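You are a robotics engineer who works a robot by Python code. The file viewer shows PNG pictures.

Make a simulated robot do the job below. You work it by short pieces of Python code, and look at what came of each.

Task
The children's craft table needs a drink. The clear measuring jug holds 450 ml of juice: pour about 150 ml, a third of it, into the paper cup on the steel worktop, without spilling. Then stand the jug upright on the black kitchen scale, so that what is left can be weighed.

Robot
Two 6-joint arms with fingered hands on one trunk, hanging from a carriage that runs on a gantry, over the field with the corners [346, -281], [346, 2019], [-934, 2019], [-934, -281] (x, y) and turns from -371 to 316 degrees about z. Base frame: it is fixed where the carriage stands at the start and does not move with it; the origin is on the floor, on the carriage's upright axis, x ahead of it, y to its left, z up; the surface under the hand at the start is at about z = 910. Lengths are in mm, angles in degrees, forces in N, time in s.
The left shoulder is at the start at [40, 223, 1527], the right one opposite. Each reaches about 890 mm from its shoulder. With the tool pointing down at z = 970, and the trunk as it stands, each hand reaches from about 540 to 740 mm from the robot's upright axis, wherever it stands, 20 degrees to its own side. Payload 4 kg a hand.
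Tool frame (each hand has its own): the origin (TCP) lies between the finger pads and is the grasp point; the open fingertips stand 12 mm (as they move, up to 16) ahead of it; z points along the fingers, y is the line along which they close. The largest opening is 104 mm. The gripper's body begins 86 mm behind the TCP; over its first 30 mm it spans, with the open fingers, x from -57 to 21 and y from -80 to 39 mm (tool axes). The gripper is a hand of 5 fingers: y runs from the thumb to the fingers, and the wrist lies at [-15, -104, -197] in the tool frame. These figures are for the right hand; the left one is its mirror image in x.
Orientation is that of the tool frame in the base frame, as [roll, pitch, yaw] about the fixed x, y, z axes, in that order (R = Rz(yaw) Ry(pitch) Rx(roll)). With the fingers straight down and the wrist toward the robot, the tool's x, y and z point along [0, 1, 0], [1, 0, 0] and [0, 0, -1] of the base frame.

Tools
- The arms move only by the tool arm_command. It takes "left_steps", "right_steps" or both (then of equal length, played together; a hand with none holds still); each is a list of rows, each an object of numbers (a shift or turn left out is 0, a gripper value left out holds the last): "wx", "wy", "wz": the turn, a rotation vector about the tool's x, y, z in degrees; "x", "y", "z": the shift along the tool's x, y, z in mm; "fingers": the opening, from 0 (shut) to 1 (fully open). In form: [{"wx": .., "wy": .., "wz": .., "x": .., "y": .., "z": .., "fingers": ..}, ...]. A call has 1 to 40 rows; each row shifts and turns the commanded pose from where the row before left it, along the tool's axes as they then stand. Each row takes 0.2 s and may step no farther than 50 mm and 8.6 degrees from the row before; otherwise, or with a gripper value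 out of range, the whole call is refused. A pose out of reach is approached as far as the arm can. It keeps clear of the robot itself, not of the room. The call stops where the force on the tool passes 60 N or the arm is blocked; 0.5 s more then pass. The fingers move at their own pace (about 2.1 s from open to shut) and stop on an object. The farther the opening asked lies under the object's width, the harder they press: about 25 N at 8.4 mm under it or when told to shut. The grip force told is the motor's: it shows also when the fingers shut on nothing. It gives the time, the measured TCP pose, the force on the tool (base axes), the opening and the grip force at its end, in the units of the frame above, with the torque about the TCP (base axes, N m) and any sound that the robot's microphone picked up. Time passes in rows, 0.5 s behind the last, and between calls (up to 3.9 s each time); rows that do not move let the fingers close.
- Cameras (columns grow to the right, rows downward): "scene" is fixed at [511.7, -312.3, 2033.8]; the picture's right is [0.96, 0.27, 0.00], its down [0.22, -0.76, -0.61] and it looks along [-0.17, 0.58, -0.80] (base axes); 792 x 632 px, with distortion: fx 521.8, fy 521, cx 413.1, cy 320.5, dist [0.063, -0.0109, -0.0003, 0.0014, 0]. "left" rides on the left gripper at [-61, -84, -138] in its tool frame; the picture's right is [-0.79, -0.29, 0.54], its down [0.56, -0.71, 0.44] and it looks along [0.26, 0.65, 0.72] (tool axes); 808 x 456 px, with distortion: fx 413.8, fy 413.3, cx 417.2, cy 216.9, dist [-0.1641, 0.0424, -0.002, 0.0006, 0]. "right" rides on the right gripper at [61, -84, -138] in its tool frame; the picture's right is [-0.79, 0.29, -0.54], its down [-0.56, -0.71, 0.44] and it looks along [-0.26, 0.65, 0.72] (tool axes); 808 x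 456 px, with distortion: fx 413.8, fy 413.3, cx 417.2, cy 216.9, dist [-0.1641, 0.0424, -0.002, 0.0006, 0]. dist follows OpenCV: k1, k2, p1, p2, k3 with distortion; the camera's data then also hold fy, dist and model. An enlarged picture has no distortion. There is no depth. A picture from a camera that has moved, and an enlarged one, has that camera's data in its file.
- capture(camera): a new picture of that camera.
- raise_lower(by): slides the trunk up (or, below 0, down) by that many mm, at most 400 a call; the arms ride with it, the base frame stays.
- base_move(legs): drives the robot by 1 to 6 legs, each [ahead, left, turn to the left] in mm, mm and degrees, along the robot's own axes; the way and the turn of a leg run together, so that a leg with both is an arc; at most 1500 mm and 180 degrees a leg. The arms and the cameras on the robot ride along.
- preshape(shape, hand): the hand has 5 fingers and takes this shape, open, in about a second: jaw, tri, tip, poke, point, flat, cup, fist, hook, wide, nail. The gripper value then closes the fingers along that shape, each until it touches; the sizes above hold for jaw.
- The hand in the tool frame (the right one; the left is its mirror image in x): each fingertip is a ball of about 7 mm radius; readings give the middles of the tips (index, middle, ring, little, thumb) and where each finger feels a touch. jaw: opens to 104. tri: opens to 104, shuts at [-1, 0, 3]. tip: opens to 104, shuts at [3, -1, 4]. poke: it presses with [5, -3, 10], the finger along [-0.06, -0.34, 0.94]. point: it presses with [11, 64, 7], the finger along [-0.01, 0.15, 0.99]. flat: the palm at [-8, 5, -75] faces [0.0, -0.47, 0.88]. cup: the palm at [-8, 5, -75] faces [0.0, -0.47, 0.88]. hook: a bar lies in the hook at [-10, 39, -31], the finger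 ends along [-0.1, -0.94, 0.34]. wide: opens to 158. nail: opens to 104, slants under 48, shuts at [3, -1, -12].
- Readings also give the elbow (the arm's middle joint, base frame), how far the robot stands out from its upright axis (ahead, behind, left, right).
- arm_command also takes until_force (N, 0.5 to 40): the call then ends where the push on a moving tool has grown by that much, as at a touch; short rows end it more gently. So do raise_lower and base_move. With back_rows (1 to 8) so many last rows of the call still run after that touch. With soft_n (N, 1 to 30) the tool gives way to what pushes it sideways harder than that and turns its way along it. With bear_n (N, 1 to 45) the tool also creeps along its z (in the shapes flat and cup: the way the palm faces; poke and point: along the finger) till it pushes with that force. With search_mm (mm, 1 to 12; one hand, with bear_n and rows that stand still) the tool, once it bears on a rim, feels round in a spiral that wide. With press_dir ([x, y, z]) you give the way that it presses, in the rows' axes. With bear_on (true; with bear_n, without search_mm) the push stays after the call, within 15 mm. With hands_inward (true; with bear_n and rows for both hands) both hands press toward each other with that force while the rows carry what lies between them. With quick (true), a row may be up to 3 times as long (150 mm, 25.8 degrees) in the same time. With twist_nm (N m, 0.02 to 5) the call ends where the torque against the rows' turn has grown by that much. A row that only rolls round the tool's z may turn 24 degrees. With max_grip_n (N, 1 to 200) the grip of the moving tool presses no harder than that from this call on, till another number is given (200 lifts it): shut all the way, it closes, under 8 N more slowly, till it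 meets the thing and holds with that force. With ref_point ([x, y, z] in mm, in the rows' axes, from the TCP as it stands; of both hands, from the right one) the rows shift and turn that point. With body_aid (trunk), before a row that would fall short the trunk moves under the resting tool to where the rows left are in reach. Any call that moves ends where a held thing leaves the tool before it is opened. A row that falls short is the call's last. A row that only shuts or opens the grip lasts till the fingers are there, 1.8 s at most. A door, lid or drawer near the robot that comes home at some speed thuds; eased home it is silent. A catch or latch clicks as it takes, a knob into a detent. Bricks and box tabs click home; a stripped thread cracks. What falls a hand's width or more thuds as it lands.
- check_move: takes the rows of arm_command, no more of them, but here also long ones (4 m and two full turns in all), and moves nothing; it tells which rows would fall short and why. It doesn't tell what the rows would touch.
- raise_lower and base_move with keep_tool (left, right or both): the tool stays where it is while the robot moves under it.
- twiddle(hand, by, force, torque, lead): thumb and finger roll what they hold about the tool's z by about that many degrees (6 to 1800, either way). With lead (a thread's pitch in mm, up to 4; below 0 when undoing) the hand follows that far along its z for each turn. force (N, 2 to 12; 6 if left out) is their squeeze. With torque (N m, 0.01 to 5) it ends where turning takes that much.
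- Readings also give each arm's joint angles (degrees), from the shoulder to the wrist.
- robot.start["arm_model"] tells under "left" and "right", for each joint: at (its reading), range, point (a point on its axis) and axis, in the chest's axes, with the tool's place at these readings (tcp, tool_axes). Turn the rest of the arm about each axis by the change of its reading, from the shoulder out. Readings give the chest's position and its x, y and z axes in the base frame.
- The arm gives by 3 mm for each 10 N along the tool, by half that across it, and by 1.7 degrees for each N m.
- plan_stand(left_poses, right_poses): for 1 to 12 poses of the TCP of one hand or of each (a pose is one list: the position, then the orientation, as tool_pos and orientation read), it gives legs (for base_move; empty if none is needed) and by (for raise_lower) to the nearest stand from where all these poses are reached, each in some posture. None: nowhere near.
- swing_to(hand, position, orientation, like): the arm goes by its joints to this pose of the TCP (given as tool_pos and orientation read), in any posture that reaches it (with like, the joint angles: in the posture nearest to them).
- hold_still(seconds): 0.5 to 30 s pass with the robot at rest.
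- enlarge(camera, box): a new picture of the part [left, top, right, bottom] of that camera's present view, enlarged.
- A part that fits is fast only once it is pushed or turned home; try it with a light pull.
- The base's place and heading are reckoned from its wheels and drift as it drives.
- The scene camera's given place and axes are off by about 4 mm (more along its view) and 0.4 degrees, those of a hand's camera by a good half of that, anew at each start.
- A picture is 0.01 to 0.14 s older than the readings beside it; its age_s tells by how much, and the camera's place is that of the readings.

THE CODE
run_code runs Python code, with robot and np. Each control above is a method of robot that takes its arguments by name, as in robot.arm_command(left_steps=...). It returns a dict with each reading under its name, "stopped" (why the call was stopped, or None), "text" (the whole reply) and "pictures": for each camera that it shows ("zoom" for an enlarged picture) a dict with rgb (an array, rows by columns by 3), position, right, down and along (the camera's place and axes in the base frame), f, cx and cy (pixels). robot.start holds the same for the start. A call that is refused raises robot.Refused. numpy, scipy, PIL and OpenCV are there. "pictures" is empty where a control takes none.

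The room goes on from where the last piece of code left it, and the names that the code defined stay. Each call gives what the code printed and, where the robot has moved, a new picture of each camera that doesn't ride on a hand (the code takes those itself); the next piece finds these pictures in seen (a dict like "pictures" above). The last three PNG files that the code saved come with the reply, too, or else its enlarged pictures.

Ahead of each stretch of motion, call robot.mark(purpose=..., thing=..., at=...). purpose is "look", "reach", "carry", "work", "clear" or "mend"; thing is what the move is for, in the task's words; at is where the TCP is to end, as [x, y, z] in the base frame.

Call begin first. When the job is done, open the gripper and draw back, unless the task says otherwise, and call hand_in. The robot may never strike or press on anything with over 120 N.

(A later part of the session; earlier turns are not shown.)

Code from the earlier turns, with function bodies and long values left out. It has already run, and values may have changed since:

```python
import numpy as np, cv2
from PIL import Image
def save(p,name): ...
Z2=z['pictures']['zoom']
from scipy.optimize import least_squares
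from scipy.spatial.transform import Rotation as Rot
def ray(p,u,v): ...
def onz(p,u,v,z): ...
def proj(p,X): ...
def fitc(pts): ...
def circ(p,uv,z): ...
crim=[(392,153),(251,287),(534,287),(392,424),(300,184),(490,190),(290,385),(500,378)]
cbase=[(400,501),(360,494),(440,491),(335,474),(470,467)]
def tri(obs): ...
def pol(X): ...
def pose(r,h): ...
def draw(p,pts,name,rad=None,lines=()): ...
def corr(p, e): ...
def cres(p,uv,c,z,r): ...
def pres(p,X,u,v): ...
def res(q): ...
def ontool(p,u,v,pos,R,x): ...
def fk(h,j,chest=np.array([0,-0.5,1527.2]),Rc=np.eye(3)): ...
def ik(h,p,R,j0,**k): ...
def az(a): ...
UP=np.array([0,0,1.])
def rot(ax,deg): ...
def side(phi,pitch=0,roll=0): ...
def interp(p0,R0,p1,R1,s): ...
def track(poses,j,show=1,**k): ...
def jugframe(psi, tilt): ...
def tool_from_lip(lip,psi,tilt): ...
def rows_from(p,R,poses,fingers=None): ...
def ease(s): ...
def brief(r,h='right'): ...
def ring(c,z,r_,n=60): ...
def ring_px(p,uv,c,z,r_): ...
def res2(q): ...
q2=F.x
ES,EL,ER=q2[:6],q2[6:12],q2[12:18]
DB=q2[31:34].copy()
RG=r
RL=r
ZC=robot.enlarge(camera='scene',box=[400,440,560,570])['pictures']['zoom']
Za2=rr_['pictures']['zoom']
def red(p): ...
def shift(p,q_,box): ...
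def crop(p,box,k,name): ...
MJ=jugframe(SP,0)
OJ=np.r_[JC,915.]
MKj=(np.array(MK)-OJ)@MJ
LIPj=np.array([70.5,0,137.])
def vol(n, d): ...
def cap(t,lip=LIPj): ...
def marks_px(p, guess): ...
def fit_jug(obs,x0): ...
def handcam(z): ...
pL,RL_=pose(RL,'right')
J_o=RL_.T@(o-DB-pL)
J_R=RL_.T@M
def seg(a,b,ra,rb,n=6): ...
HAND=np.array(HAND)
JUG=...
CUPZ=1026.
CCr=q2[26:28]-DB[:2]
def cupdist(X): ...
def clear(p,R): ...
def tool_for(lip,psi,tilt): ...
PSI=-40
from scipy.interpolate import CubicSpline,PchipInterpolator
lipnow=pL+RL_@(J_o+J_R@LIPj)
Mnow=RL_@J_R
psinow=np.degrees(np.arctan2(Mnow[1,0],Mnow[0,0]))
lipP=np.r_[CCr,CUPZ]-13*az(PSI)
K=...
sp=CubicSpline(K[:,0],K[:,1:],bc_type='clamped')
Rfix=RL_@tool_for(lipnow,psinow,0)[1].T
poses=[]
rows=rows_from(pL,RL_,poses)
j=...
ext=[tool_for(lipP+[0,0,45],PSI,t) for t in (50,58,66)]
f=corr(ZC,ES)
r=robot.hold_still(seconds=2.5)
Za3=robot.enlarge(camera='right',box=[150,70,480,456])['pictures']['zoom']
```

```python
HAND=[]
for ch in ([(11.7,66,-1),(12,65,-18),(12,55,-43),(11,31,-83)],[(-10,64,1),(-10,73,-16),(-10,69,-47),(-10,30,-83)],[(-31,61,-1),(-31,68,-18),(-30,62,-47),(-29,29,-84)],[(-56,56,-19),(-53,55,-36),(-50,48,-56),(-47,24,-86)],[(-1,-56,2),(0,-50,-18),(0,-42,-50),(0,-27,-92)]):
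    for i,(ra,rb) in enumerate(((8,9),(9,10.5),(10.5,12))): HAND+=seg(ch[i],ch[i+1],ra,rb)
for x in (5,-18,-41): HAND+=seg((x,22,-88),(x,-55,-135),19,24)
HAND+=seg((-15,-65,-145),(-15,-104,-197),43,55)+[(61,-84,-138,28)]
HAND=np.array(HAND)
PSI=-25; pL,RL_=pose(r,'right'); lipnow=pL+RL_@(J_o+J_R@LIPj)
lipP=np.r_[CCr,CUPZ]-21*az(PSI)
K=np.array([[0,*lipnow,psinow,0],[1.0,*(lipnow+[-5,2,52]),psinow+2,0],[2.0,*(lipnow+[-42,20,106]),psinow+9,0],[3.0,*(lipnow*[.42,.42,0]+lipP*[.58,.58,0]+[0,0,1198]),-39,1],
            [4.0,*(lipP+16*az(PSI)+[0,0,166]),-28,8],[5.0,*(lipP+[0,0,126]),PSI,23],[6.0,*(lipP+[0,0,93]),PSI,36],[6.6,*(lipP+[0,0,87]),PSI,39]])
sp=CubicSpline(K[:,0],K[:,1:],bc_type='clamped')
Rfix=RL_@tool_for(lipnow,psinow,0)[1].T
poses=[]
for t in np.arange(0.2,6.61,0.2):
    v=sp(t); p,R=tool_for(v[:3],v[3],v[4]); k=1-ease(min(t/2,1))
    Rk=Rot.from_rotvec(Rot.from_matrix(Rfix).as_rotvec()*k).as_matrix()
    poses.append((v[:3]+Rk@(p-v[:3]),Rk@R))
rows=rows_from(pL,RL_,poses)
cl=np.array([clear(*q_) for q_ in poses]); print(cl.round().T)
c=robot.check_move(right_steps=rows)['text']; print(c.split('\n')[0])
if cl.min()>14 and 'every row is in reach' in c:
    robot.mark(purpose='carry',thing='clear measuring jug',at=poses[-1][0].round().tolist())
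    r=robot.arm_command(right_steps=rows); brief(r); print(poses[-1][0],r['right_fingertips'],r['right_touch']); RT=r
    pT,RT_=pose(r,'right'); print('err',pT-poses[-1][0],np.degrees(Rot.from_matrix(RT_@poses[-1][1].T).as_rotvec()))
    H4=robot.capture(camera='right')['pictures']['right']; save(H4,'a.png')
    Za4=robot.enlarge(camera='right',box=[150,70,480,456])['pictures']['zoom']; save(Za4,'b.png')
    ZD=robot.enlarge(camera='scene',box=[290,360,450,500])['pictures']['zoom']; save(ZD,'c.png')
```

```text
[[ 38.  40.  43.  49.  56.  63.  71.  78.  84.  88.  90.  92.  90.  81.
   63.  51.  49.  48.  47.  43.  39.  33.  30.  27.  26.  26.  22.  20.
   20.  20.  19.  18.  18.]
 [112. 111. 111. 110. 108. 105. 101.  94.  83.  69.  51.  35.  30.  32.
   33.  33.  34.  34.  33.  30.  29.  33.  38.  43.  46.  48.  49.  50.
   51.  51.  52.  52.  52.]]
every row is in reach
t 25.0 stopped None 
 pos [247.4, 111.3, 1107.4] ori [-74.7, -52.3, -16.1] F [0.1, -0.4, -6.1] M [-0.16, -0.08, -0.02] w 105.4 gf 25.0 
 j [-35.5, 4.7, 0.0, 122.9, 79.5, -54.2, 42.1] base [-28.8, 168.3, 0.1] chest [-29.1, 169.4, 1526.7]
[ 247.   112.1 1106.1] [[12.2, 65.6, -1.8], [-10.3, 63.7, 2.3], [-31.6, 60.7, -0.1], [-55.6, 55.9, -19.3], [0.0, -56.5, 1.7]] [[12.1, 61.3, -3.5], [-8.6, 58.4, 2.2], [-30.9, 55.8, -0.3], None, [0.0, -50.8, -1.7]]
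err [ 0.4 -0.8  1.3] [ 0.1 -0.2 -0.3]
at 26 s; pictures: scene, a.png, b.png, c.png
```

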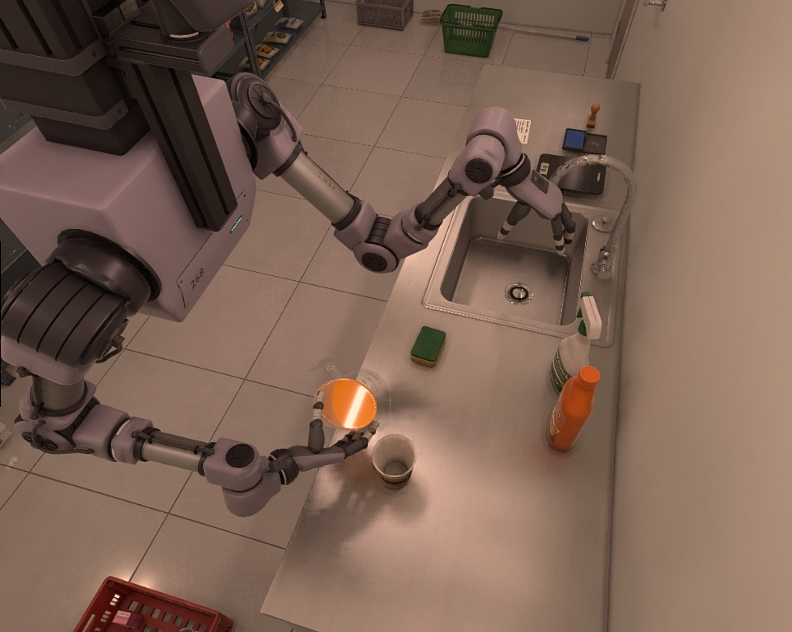

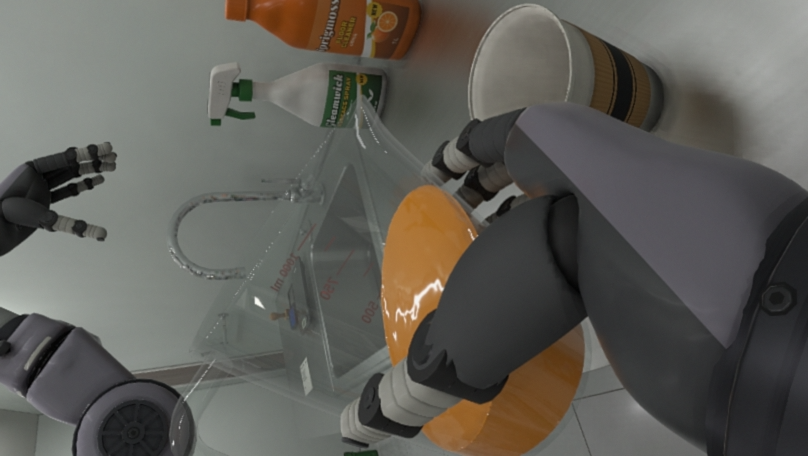

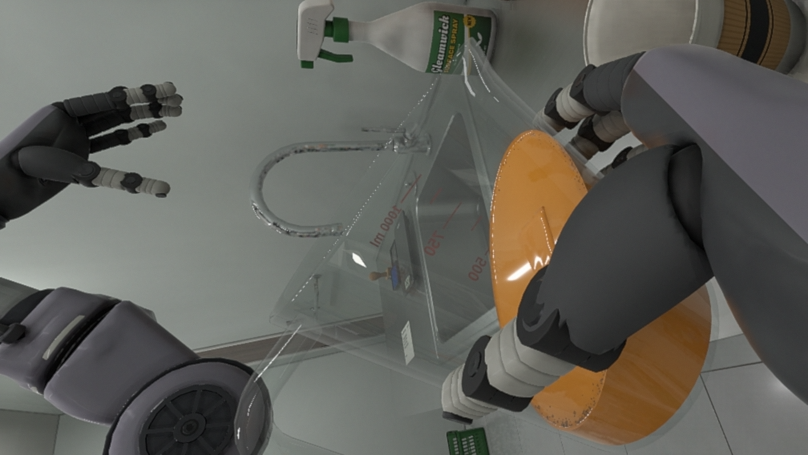

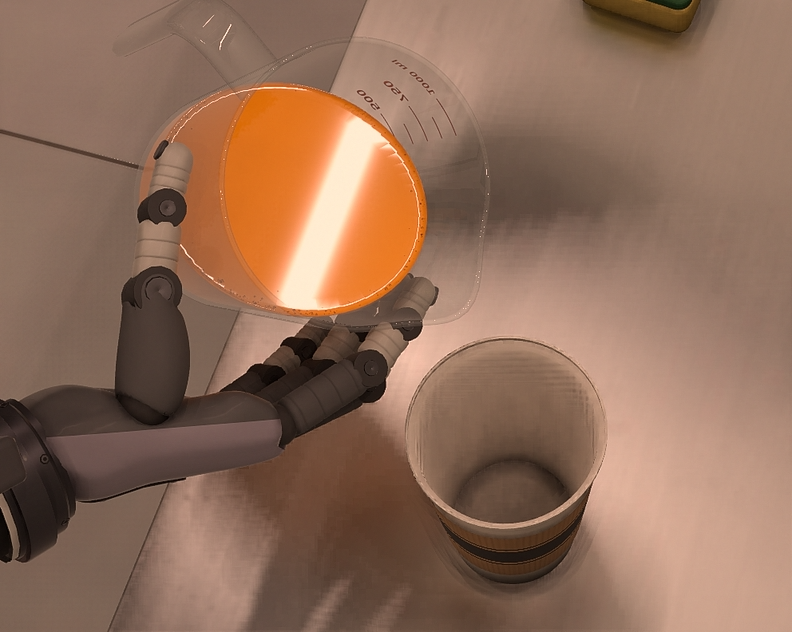

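```python
print(shift(Za3,Za4,(350,150,465,265)))
ZE=robot.enlarge(camera='right',box=[440,0,700,150])['pictures']['zoom']
draw(handcam(ZE),[],'a.png',lines=[ring(q2[26:28],1024.5,45),ring(q2[26:28],914,30.6)])
ZG=robot.enlarge(camera='right',box=[170,70,490,400])['pictures']['zoom']
crop(Za4,(360,20,600,260),4,'b.png')
ZI=robot.enlarge(camera='scene',box=[325,362,405,442])['pictures']['zoom']
pT,RT_=pose(RT,'right'); Mt=RT_@J_R; ot=pT+DB+RT_@J_o
draw(corr(ZI,ES),list(ot+MKj@Mt.T)+[ot+Mt@LIPj],'c.png',lines=[ot+ring([0,0],138.5,59.46)@Mt.T])
```

```text
((2.53416101919899, 3.978943552461679), 0.7942927609549628)
at 26 s; pictures: a.png, b.png, c.png
```

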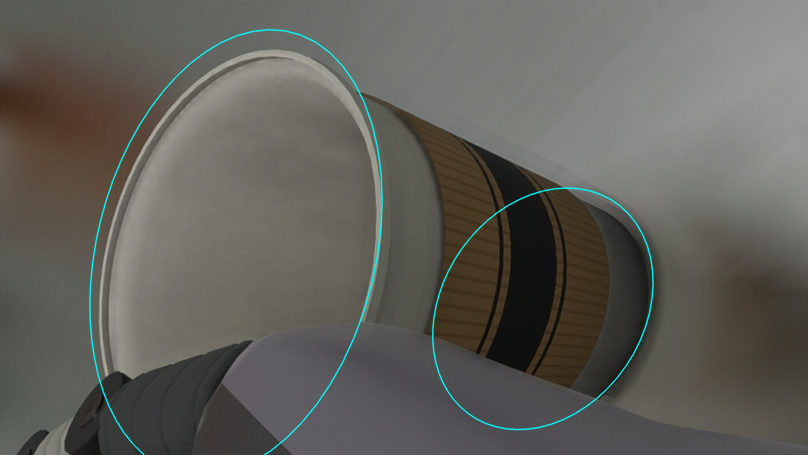

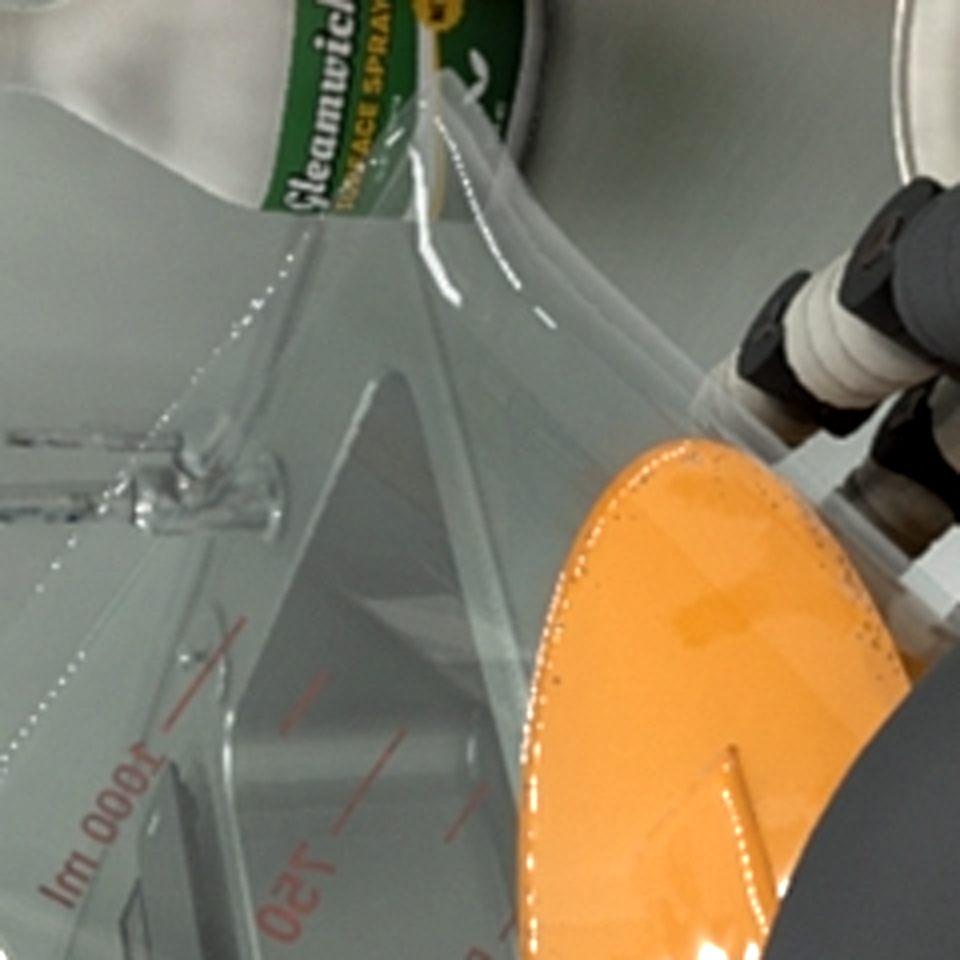

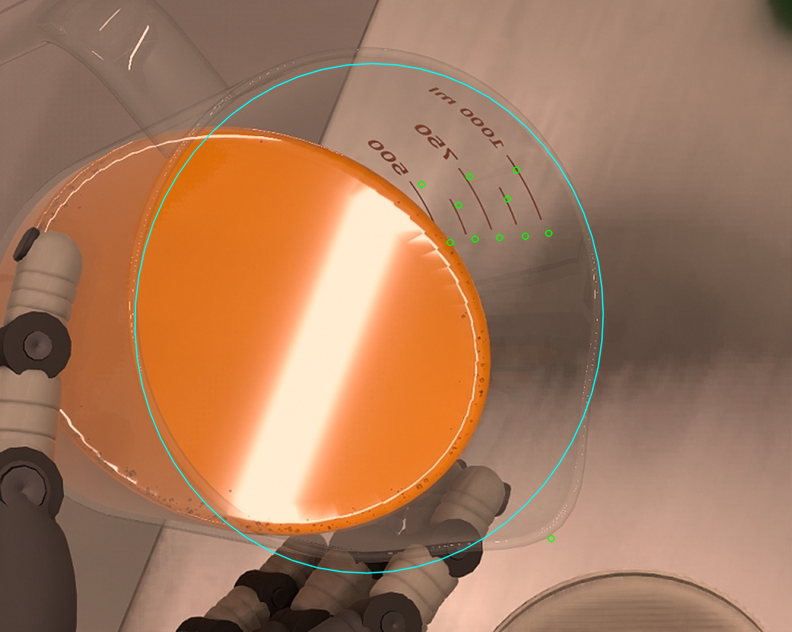

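```python
erim=[(272,50),(230,57),(190,82),(150,130),(118,195),(102,270),(100,330),(310,57),(345,80),(370,125),(381,190),(378,260),(366,315)]
ebase=[(649,290),(645,255),(628,222),(640,340),(615,385)]
def rc(x):
    a=handcam(ZE); s=corr(Z2,ES)
    return np.r_[ring_px(a,erim,x[:2],x[2],x[3]),ring_px(s,crim,x[:2],x[2],x[3]),ring_px(s,cbase,x[:2],x[4],x[5]),ring_px(a,ebase,x[:2],x[4],x[5])]
F=least_squares(rc,[354,78,1022,45,913,30]); CUP=F.x; print('cup',CUP,np.abs(F.fun).max(),F.fun.round(1))
m4=[(360+u/4-.375,20+v/4-.375) for u,v in [(245,620),(165,730),(325,675),(282,736),(405,731),(332,836),(486,787),(446,842)]]
s4=[(541,219),(507,156),(516,224),(500,187),(491,229),(459,169),(466,233),(450,199)]
obs=[('pts',handcam(Za4),list(zip(MKj,m4))+[(LIPj,(360+446/4,20+72/4))]),
     ('pts',corr(ZI,ES),list(zip(MKj,s4))+[(LIPj,(553,532))]),
     ('ring',corr(ZI,ES),((138.5,59.46),[(375,48),(300,58),(225,100),(165,170),(135,260),(132,330),(160,430),(450,62),(520,103),(570,170),(595,250)]))]
o,M,e=fit_jug(obs,np.r_[ot,Rot.from_matrix(Mt).as_rotvec()]); 
def describe(o,M):
    n=M[:,2]; print('tilt %.1f toward %.1f; spout az %.1f; lip'%(np.degrees(np.arccos(n[2])),np.degrees(np.arctan2(n[1],n[0])),np.degrees(np.arctan2(M[1,0],M[0,0]))),o+M@LIPj)
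print(e); describe(o,M); describe(ot,Mt)
J_o2=RT_.T@(o-DB-pT); J_R2=RT_.T@M; print(J_o,J_o2,np.degrees(Rot.from_matrix(J_R2@J_R.T).as_rotvec()))
# level check: 450 ml in this pose
from scipy.optimize import brentq
def level_ring(o,M,V):
    n=M[2]; d=brentq(lambda d:vol(n,d)-V,-80,200); t=np.linspace(0,2*np.pi,121)
    k=n[0]*np.cos(t)+n[1]*np.sin(t); h=(d-48.9*k)/(n[2]+0.065*k); hc=np.clip(h,0,None); r_=48.9+0.065*hc
    return o+np.stack([r_*np.cos(t),r_*np.sin(t),hc],1)[h>=0]@M.T, o[2]+d
L,zl=level_ring(o,M,450); print('level',zl)
draw(corr(ZI,ES),list(o+MKj@M.T)+[o+M@LIPj],'c.png',lines=[o+ring([0,0],138.5,59.46)@M.T,L])
draw(handcam(Za4),list(o+MKj@M.T)+[o+M@LIPj],'b.png',lines=[o+ring([0,0],138.5,59.46)@M.T,L])
```

```text
cup [ 354.1   79.3 1021.4   44.6  915.6   32.3] 1.660996059111586 [-1.  -0.2  0.1  0.1  0.1 -0.5 -0.6 -0.7  0.1 -0.  -0.7 -0.8 -0.7 -0.1
  0.2  0.4  1.1  0.8 -0.4  1.   1.7  0.5  1.  -0.   0.1 -0.7 -0.2 -0.2
 -0.4  0.1  0.2]
3.758513435988961
tilt 38.0 toward -22.7; spout az -24.7; lip [ 335.4   86.9 1115.9]
tilt 38.9 toward -25.6; spout az -25.1; lip [ 335.8   84.9 1112.5]
[-73.1   2.2  24. ] [-72.4   0.2  21.6] [ 0.2 -2.  -0.2]
level 1094.3459425260278
at 26 s; pictures: c.png, b.png
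```

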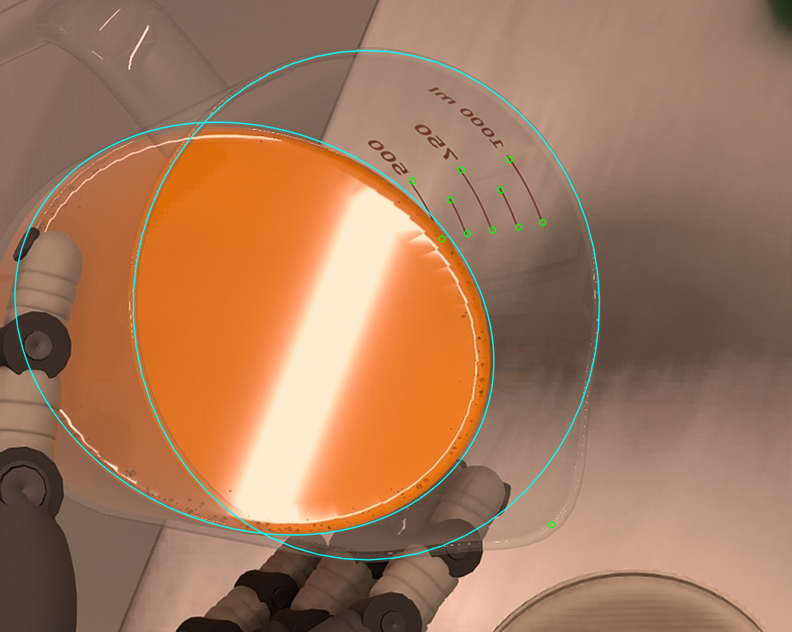

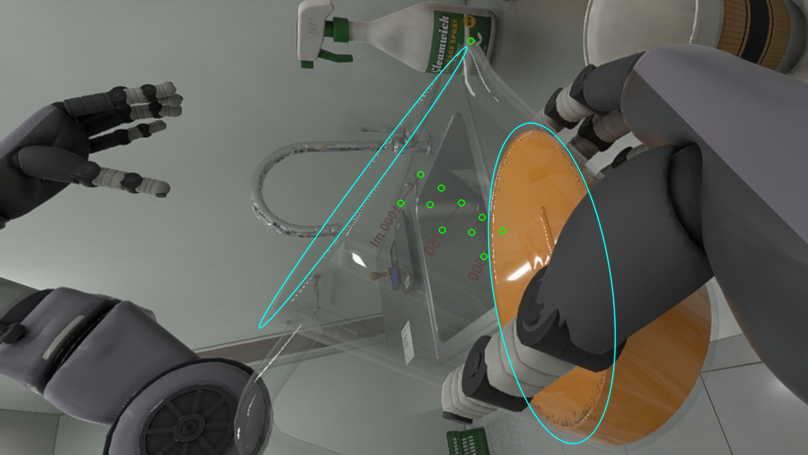

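```python
BOX=[366,428,422,492]
ZK=robot.enlarge(camera='scene',box=BOX)['pictures']['zoom']; print(ZK['rgb'].shape,ZK['f'])
im=ZK['rgb'].astype(float); Image.fromarray(np.clip((im/255)**0.8*330-40,0,255).astype(np.uint8)).save('a.png')
s=corr(Z2,ES)
print('rim outer',circ(s,crim,1021.4)); print('base',circ(s,cbase,913))
flo=[(400,326),(372,330),(348,343),(330,365),(320,392),(430,330),(455,342),(472,360),(482,382)]
for z in (912,916,920,924): print(z,circ(s,flo,z))
```

```text
(632, 792, 3) 5217.5
rim outer (array([354.3,  78.6,  45.2]), np.float64(0.7929379970186048))
base (array([353.9,  77.4,  30.3]), np.float64(0.35099910268025525))
912 (array([353.3,  80.7,  28.8]), np.float64(0.45762476510550343))
916 (array([353.9,  79.3,  28.7]), np.float64(0.4559862723754513))
920 (array([354.5,  77.9,  28.6]), np.float64(0.45434777928524994))
924 (array([355. ,  76.4,  28.5]), np.float64(0.45270928665068766))
at 26 s; pictures: a.png
```

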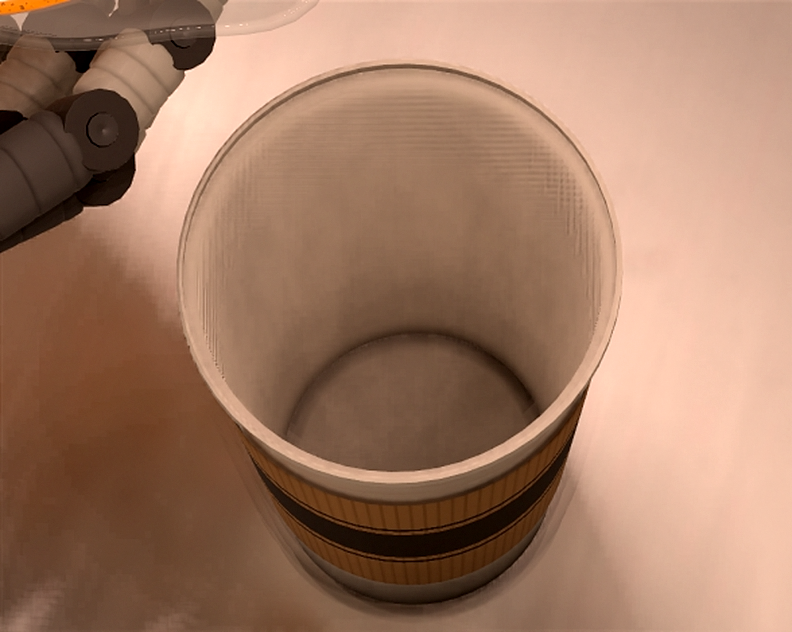

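```python
CS=np.array([354.3,78.6]); ZF0=917.5
def cupr(z): return 28.7+0.133*(z-ZF0)
def cupvol(z):
    h=max(z-ZF0,0); r0,r1=cupr(ZF0),cupr(z); return np.pi*h*(r0*r0+r0*r1+r1*r1)/3000
from scipy.ndimage import map_coordinates,gaussian_filter
def cuplevel(p,dbg=False):
    s=corr(p,ES); im=gaussian_filter(p['rgb'].astype(float),(1,1,0)); ratio=im[...,2]/(im[...,0]+1)
    zs=np.arange(ZF0-6,1008,0.5); out=[]
    for a in range(58,104,4):
        X=np.stack([CS[0]+cupr(zs)*np.cos(np.radians(a)),CS[1]+cupr(zs)*np.sin(np.radians(a)),zs],1); uv=proj(s,X)
        v=map_coordinates(ratio,[uv[:,1],uv[:,0]],order=1); k=5
        st=v[2*k:]-v[:-2*k]; ok=(v[:-2*k]<0.34)&(st>0.09)&(zs[k:-k]>ZF0-2)
        out.append(zs[k:-k][np.argmax(np.where(ok,st,-1))] if ok.any() else np.nan)
    out=np.array(out)
    if dbg: print(out)
    if np.isfinite(out).sum()<5: return 0.,ZF0
    z=np.nanmedian(out); return cupvol(z),z
print(cuplevel(ZK,True))
t_=dict(ZK); im=ZK['rgb'].copy(); cv2.fillPoly(im,[np.round(proj(corr(ZK,ES),ring(CS,964,cupr(964)))).astype(np.int32)],(150,75,18)); t_['rgb']=im; print(cuplevel(t_,True))
J_o,J_R=J_o2,J_R2; CCr=CUP[:2]-DB[:2]; CUPZ=CUP[2]-DB[2]
hfun=PchipInterpolator([30,38,42,46,48,52,56,62,70],[118,94,76,58,52,46,43,41,41]); ofun=PchipInterpolator([30,38,44,48,52,56,62,70],[20,20,23,22,21,20,19,19])
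def pourpose(t): return tool_for(np.r_[CCr,CUPZ+hfun(t)]-ofun(t)*az(PSI),PSI,t)
for t in (30,38,40,42,44,46,48,50,52,54,56,58,60,62,66): print(t,pourpose(t)[0],np.round(clear(*pourpose(t)),1),round(450-cap(t)))
print(pT, robot.check_move(right_steps=rows_from(pT,RT_,[pourpose(t) for t in (40,44,48,52,56,60,64,68)]))['text'].split('\n')[0])
```

```text
[nan nan nan nan nan nan nan nan nan nan nan nan]
(0.0, 917.5)
[964.  964.  964.  965.  963.5 964.5 963.5 964.  963.  963.  964.5 963. ]
(np.float64(148.11966622881448), np.float64(964.0))
30 [ 250.6  112.9 1118.5] [27.4 55. ] -376
38 [ 248.5  113.9 1106.7] [19.5 54.1] -245
40 [ 247.5  114.4 1101.2] [14.5 51.8] -209
42 [ 246.   115.1 1095. ] [11.3 48.9] -171
44 [ 245.2  115.5 1088.6] [10.6 44.9] -131
46 [ 245.5  115.3 1083.2] [12.2 40. ] -89
48 [ 246.2  115.  1080.3] [10.6 37.1] -45
50 [ 246.8  114.7 1079.9] [ 9.5 35.6] 2
52 [ 247.6  114.3 1080.5] [ 9.2 34.8] 50
54 [ 248.4  113.9 1081.9] [ 9.5 34.6] 96
56 [ 249.4  113.5 1083.7] [10.1 34.9] 140
58 [ 250.4  113.  1085.8] [10.9 35.4] 182
60 [ 251.4  112.5 1088.1] [11.8 36. ] 222
62 [ 252.3  112.1 1090.8] [13.2 37.2] 259
66 [ 254.2  111.2 1096.7] [16.5 39.7] 324
[ 247.4  111.3 1107.4] every row is in reach
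at 26 s; pictures: scene
```

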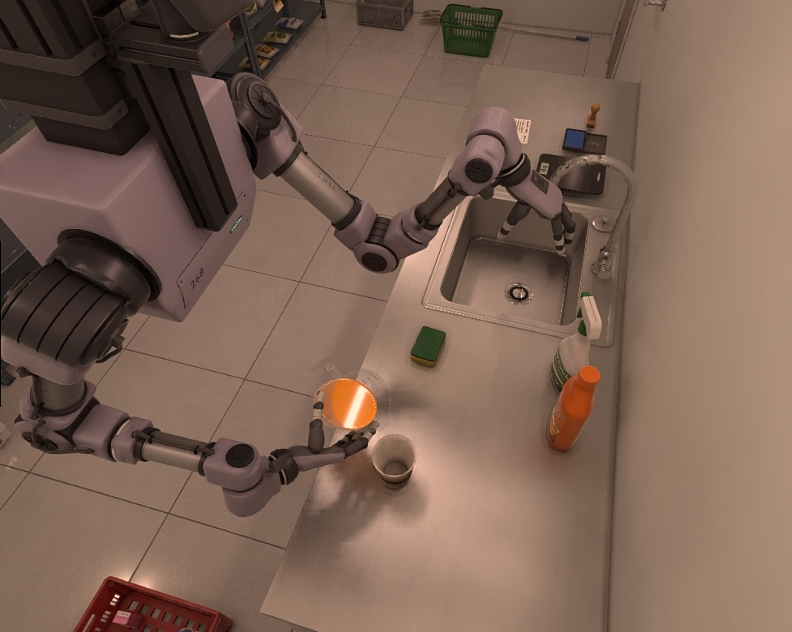

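```python
TARGET=150.; LOG=[]
robot.mark(purpose='work',thing='pour juice from the jug into the paper cup',at=pourpose(57)[0].round().tolist())
cur=(pT,RT_)
def go(ths):
    global cur
    ps=[pourpose(t) for t in ths]; r=robot.arm_command(right_steps=rows_from(*cur,ps)); cur=ps[-1]; return r
def back(th): return [th-3.5,th-8,th-11.5]+list(np.linspace(th-11.5,39,6)[1:-1])+[39.3,39]
ths=list(PchipInterpolator([0,0.4,2.0,3.0,3.8],[38.2,39.2,47.5,51,53])(np.arange(0.2,3.81,0.2)))
r=go(ths); th=ths[-1]; Vp,tp=0.,r['clock']-1.0; done=False
for k in range(30):
    hp=robot.capture(camera='right')['pictures']['right']
    zp=robot.enlarge(camera='scene',box=BOX)['pictures']['zoom']
    V,zl=cuplevel(zp); t=r['clock']; T=t-tp; Q=max((V-Vp)/T,0); Vp,tp=V,t
    LOG.append((t,th,V,Q,zp,hp)); print('t %.1f th %.1f V %.0f Q %.1f'%(t,th,V,Q),r['right_ft_force'],r['stopped'])
    rem=TARGET-V-0.55*Q-2
    if r['stopped'] or rem<=Q*T*1.05:
        n=0 if r['stopped'] else int(np.clip(round(rem/max(Q,1)/0.2),0,6))
        r=go([th]*n+back(th)); done=True; break
    top=57. if V<15 else (62. if T<2.2 else 57.)
    if th>=top-0.01 and Q<2.5:
        if V>5: r=go(back(th)); done=True
        break
    Qd=np.clip(rem/2.5,10,24)
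    d=1.4 if V<3 else float(np.clip((Qd*T+1.0*(Qd-Q))/22,0,1.4))
    if Q>1.3*Qd: d=0
    t2=min(th+d,max(top,th)); r=go([(th+t2)/2,t2]); th=t2
brief(r); print(done); RQ=r
ZK=robot.enlarge(camera='scene',box=BOX)['pictures']['zoom']; print(cuplevel(ZK,True)); save(ZK,'c.png')
idx=np.unique(np.linspace(0,len(LOG)-1,8).round().astype(int))
def sheet(ims,nc):
    ims=ims+[ims[0]*0]*(-len(ims)%nc); return np.vstack([np.hstack(ims[i:i+nc]) for i in range(0,len(ims),nc)])
Image.fromarray(sheet([cv2.resize(LOG[i][4]['rgb'][:,120:680],None,fx=.55,fy=.55,interpolation=cv2.INTER_AREA) for i in idx],4)).save('a.png')
Image.fromarray(sheet([LOG[i][5]['rgb'][0:260,290:620] for i in idx],4)).save('b.png')
```

```text
t 29.9 th 53.0 V 0 Q 0.0 [-0.6, -0.6, -6.3] None
t 31.6 th 54.4 V 0 Q 0.0 [-0.2, -0.9, -6.3] None
t 33.0 th 55.8 V 4 Q 2.8 [-0.7, -0.9, -6.1] None
t 34.3 th 57.0 V 23 Q 14.6 [1.3, -0.7, -6.7] None
t 35.6 th 58.4 V 43 Q 15.5 [-0.2, 0.0, -6.5] None
t 37.0 th 59.8 V 65 Q 15.3 [0.1, 0.3, -5.3] None
t 38.3 th 61.2 V 94 Q 22.7 [0.6, -0.1, -4.9] None
t 39.7 th 61.2 V 120 Q 18.8 [0.9, -0.3, -5.8] None
t 43.5 stopped None 
 pos [247.4, 114.1, 1104.9] ori [-72.8, -51.1, -18.6] F [-0.2, 0.5, -5.0] M [-0.13, -0.06, 0.0] w 105.5 gf 24.7 
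 j [-35.8, 3.8, 0.0, 121.9, 80.7, -53.7, 41.4] base [-28.8, 168.3, 0.1] chest [-29.1, 169.4, 1526.7]
True
[961.5 962.  961.5 961.5 960.5 960.  961.5 960.5 962.5 962.5 962.  961. ]
(np.float64(138.6527430479604), np.float64(961.5))
at 43 s; pictures: scene, c.png, a.png, b.png
```

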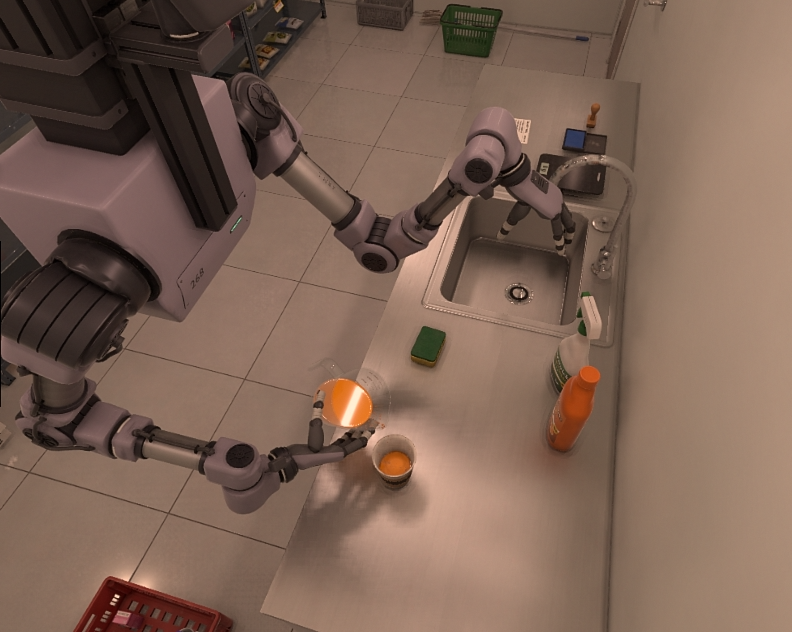

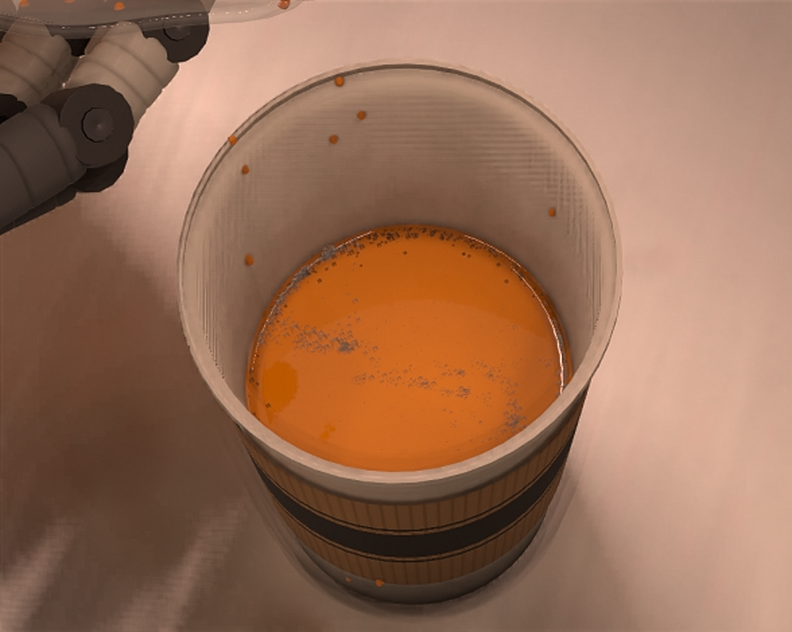

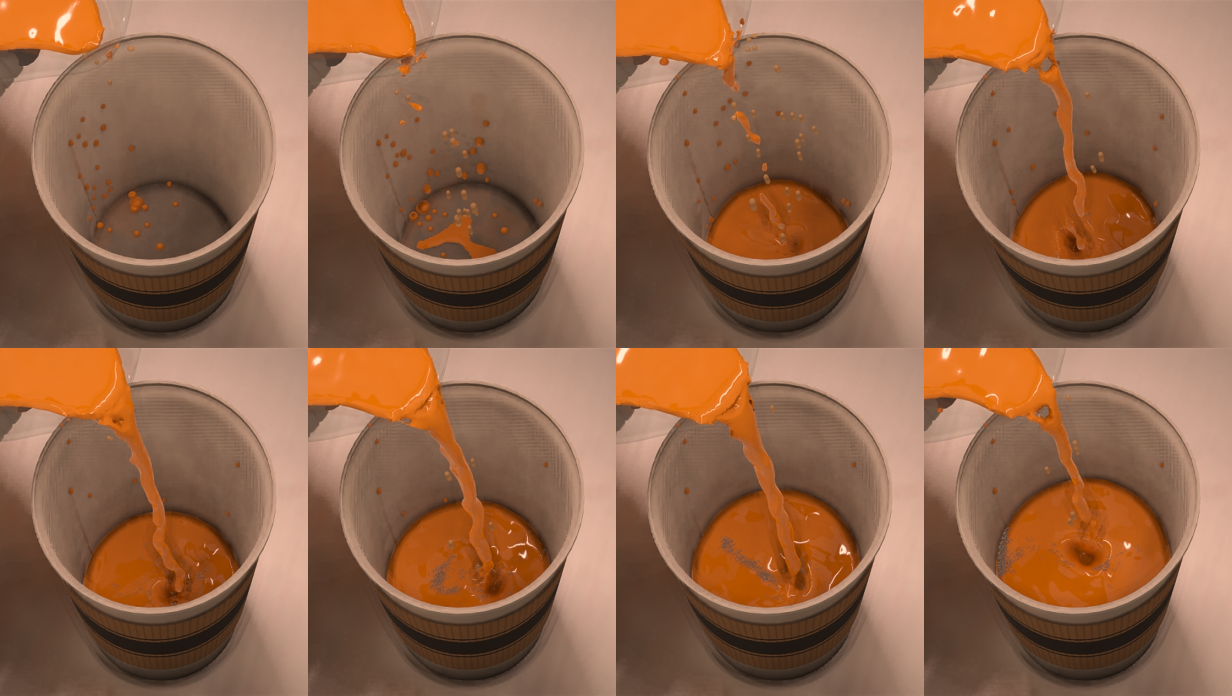

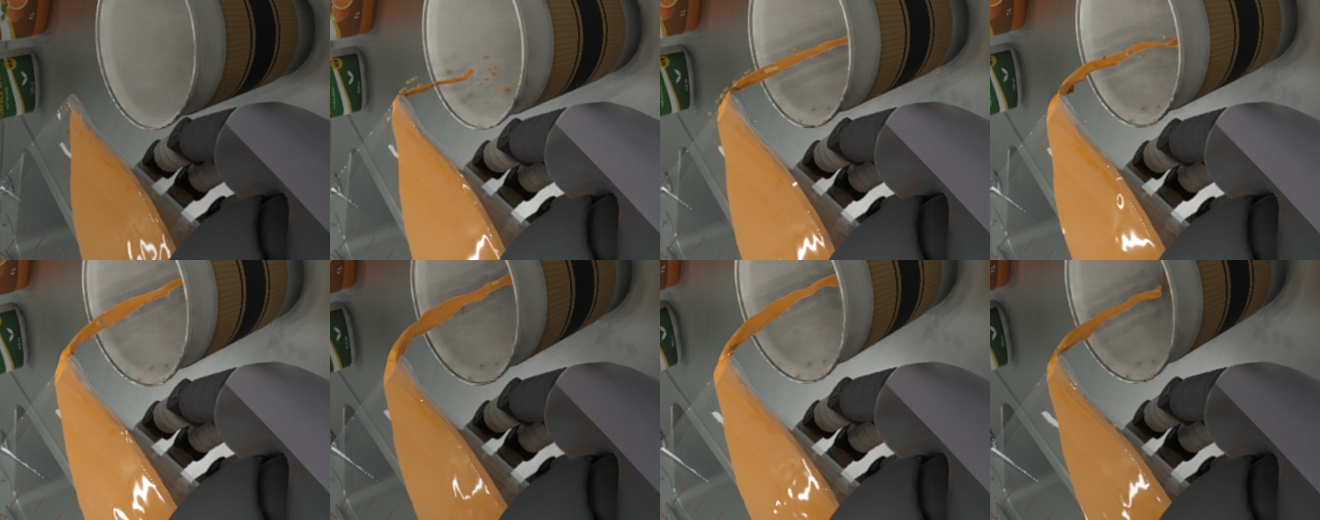

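```python
r=robot.hold_still(seconds=4); print(r['clock'],r['right_mean force']); RQ=r
ZK=robot.enlarge(camera='scene',box=BOX)['pictures']['zoom']; print(cuplevel(ZK,True))
draw(corr(ZK,ES),[],'a.png',lines=[ring(CS,964.5,cupr(964.5)),ring(CS,1021.4,45.2)])
ZI2=robot.enlarge(camera='scene',box=[315,362,395,442])['pictures']['zoom']
Za5=robot.enlarge(camera='right',box=[150,70,480,456])['pictures']['zoom']; print(shift(Za4,Za5,(350,150,465,265)))
pQ,RQ_=pose(r,'right'); M=RQ_@J_R; o=pQ+DB+RQ_@J_o; describe(o,M)
draw(corr(ZI2,ES),list(o+MKj@M.T)+[o+M@LIPj],'b.png',lines=[o+ring([0,0],138.5,59.46)@M.T,level_ring(o,M,300)[0]])
draw(handcam(Za5),list(o+MKj@M.T)+[o+M@LIPj],'c.png',lines=[level_ring(o,M,300)[0]])
```

```text
47.5 [0.03, 0.14, -4.72]
[961.5 962.  961.5 961.5 960.5 960.  960.  960.5 960.5 962.5 962.  960.5]
(np.float64(136.78106937114077), np.float64(961.0))
((3.69924982820919, 6.200177144751123), 0.9585974518458048)
tilt 39.2 toward -24.7; spout az -24.9; lip [ 334.3   87.8 1110.7]
at 47 s; pictures: scene, a.png, b.png, c.png
```

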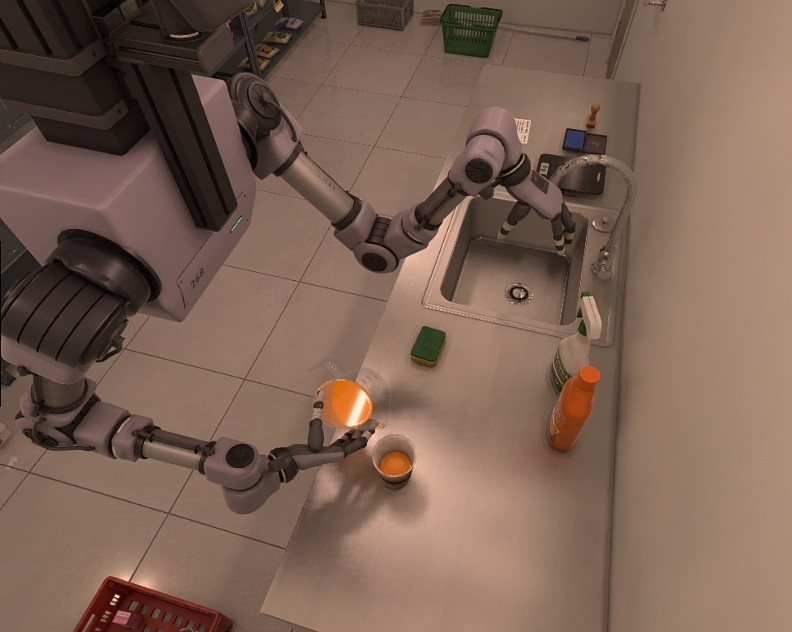

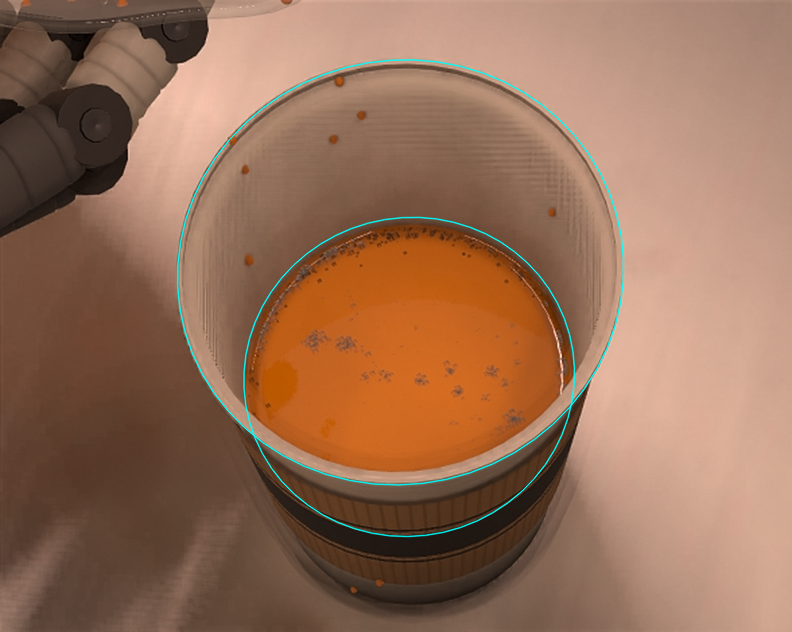

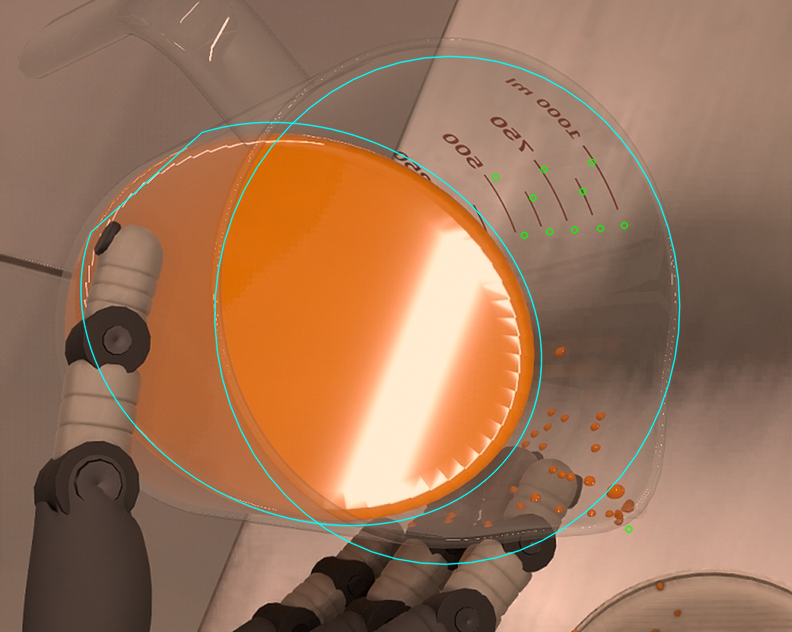

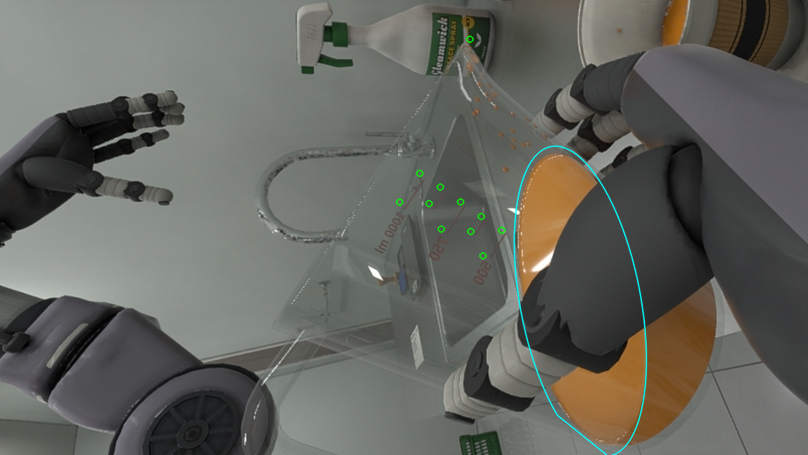

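```python
print(r['right_fingertips'],r['right_touch'],r['right_grip_width'],r['right_grip_force'])
print(RT['right_fingertips'],RT['right_touch'])
s5=[(618,209),(584,146),(592,214),(576,178),(567,220),(535,160),(541,226),(526,191),(515,232),(485,175)]
rim5=[(450,38),(380,47),(300,88),(245,155),(216,245),(213,310),(235,410),(530,52),(600,95),(648,160),(672,240)]
dm=np.array([3.7,6.2]); m5=[tuple(np.array(m)+dm) for m in m4]
obs=[('pts',handcam(Za5),list(zip(MKj,m5))+[(LIPj,(466,45))]),('pts',corr(ZI2,ES),list(zip(MKj,s5))+[(LIPj,(629,523))]),('ring',corr(ZI2,ES),((138.5,59.46),rim5))]
o5,M5,e=fit_jug(obs,np.r_[o,Rot.from_matrix(M).as_rotvec()]); print(e); describe(o5,M5)
J_o3=RQ_.T@(o5-DB-pQ); J_R3=RQ_.T@M5
def atgrip(Jo,JR): return Jo+JR[:,2]*(-Jo[0]/JR[0,2])
pG,RG_=pose(RG,'right')
print('axis at grip height: grasp',atgrip(RG_.T@(OJ-DB-pG),RG_.T@MJ),RG_.T@(OJ-DB-pG),(RG_.T@MJ)[:,2].round(3).tolist())
print('tipped',atgrip(J_o2,J_R2),J_o2,J_R2[:,2].round(3).tolist()); print('now',atgrip(J_o3,J_R3),J_o3,J_R3[:,2].round(3).tolist(),np.degrees(Rot.from_matrix(J_R3@J_R2.T).as_rotvec()))
print([np.round(shift(LOG[0][5],l[5],(255,215,345,305))[0],1).tolist() for l in LOG])
ZW=robot.enlarge(camera='scene',box=[295,355,405,470])['pictures']['zoom']; save(ZW,'a.png')
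draw(corr(ZI2,ES),list(o5+MKj@M5.T)+[o5+M5@LIPj],'b.png',lines=[o5+ring([0,0],138.5,59.46)@M5.T,level_ring(o5,M5,300)[0]])
ZX=robot.enlarge(camera='scene',box=[335,440,435,520])['pictures']['zoom']; save(ZX,'c.png')
```

```text
[[11.7, 64.2, -1.9], [-10.6, 63.1, 2.0], [-30.9, 60.4, -0.2], [-55.6, 55.9, -19.3], [-0.6, -55.2, 1.9]] [[11.6, 59.6, -3.8], [-8.3, 58.8, 2.7], [-31.3, 56.4, 0.2], None, [1.3, -51.3, -1.3]] 105.4 25.1
[[12.2, 65.6, -1.8], [-10.3, 63.7, 2.3], [-31.6, 60.7, -0.1], [-55.6, 55.9, -19.3], [0.0, -56.5, 1.7]] [[12.1, 61.3, -3.5], [-8.6, 58.4, 2.2], [-30.9, 55.8, -0.3], None, [0.0, -50.8, -1.7]]
5.555367768292341
tilt 38.2 toward -21.2; spout az -25.5; lip [ 332.6   91.7 1111.5]
axis at grip height: grasp [ 0.   1.5 15.4] [-70.8   4.   25.3] [0.99, -0.035, -0.138]
tipped [ 0.  -1.  16.5] [-72.4   0.2  21.6] [0.997, -0.017, -0.069]
now [ 0.  -2.3 18.2] [-75.1  -0.7  20.2] [0.999, -0.02, -0.027] [-0.6 -2.4 -0.1]
[[0.0, -0.0], [0.6, 1.1], [0.2, 0.6], [0.1, 1.1], [0.3, 1.3], [0.4, 1.3], [0.4, 1.6], [0.4, 1.5]]
at 47 s; pictures: a.png, b.png, c.png
```

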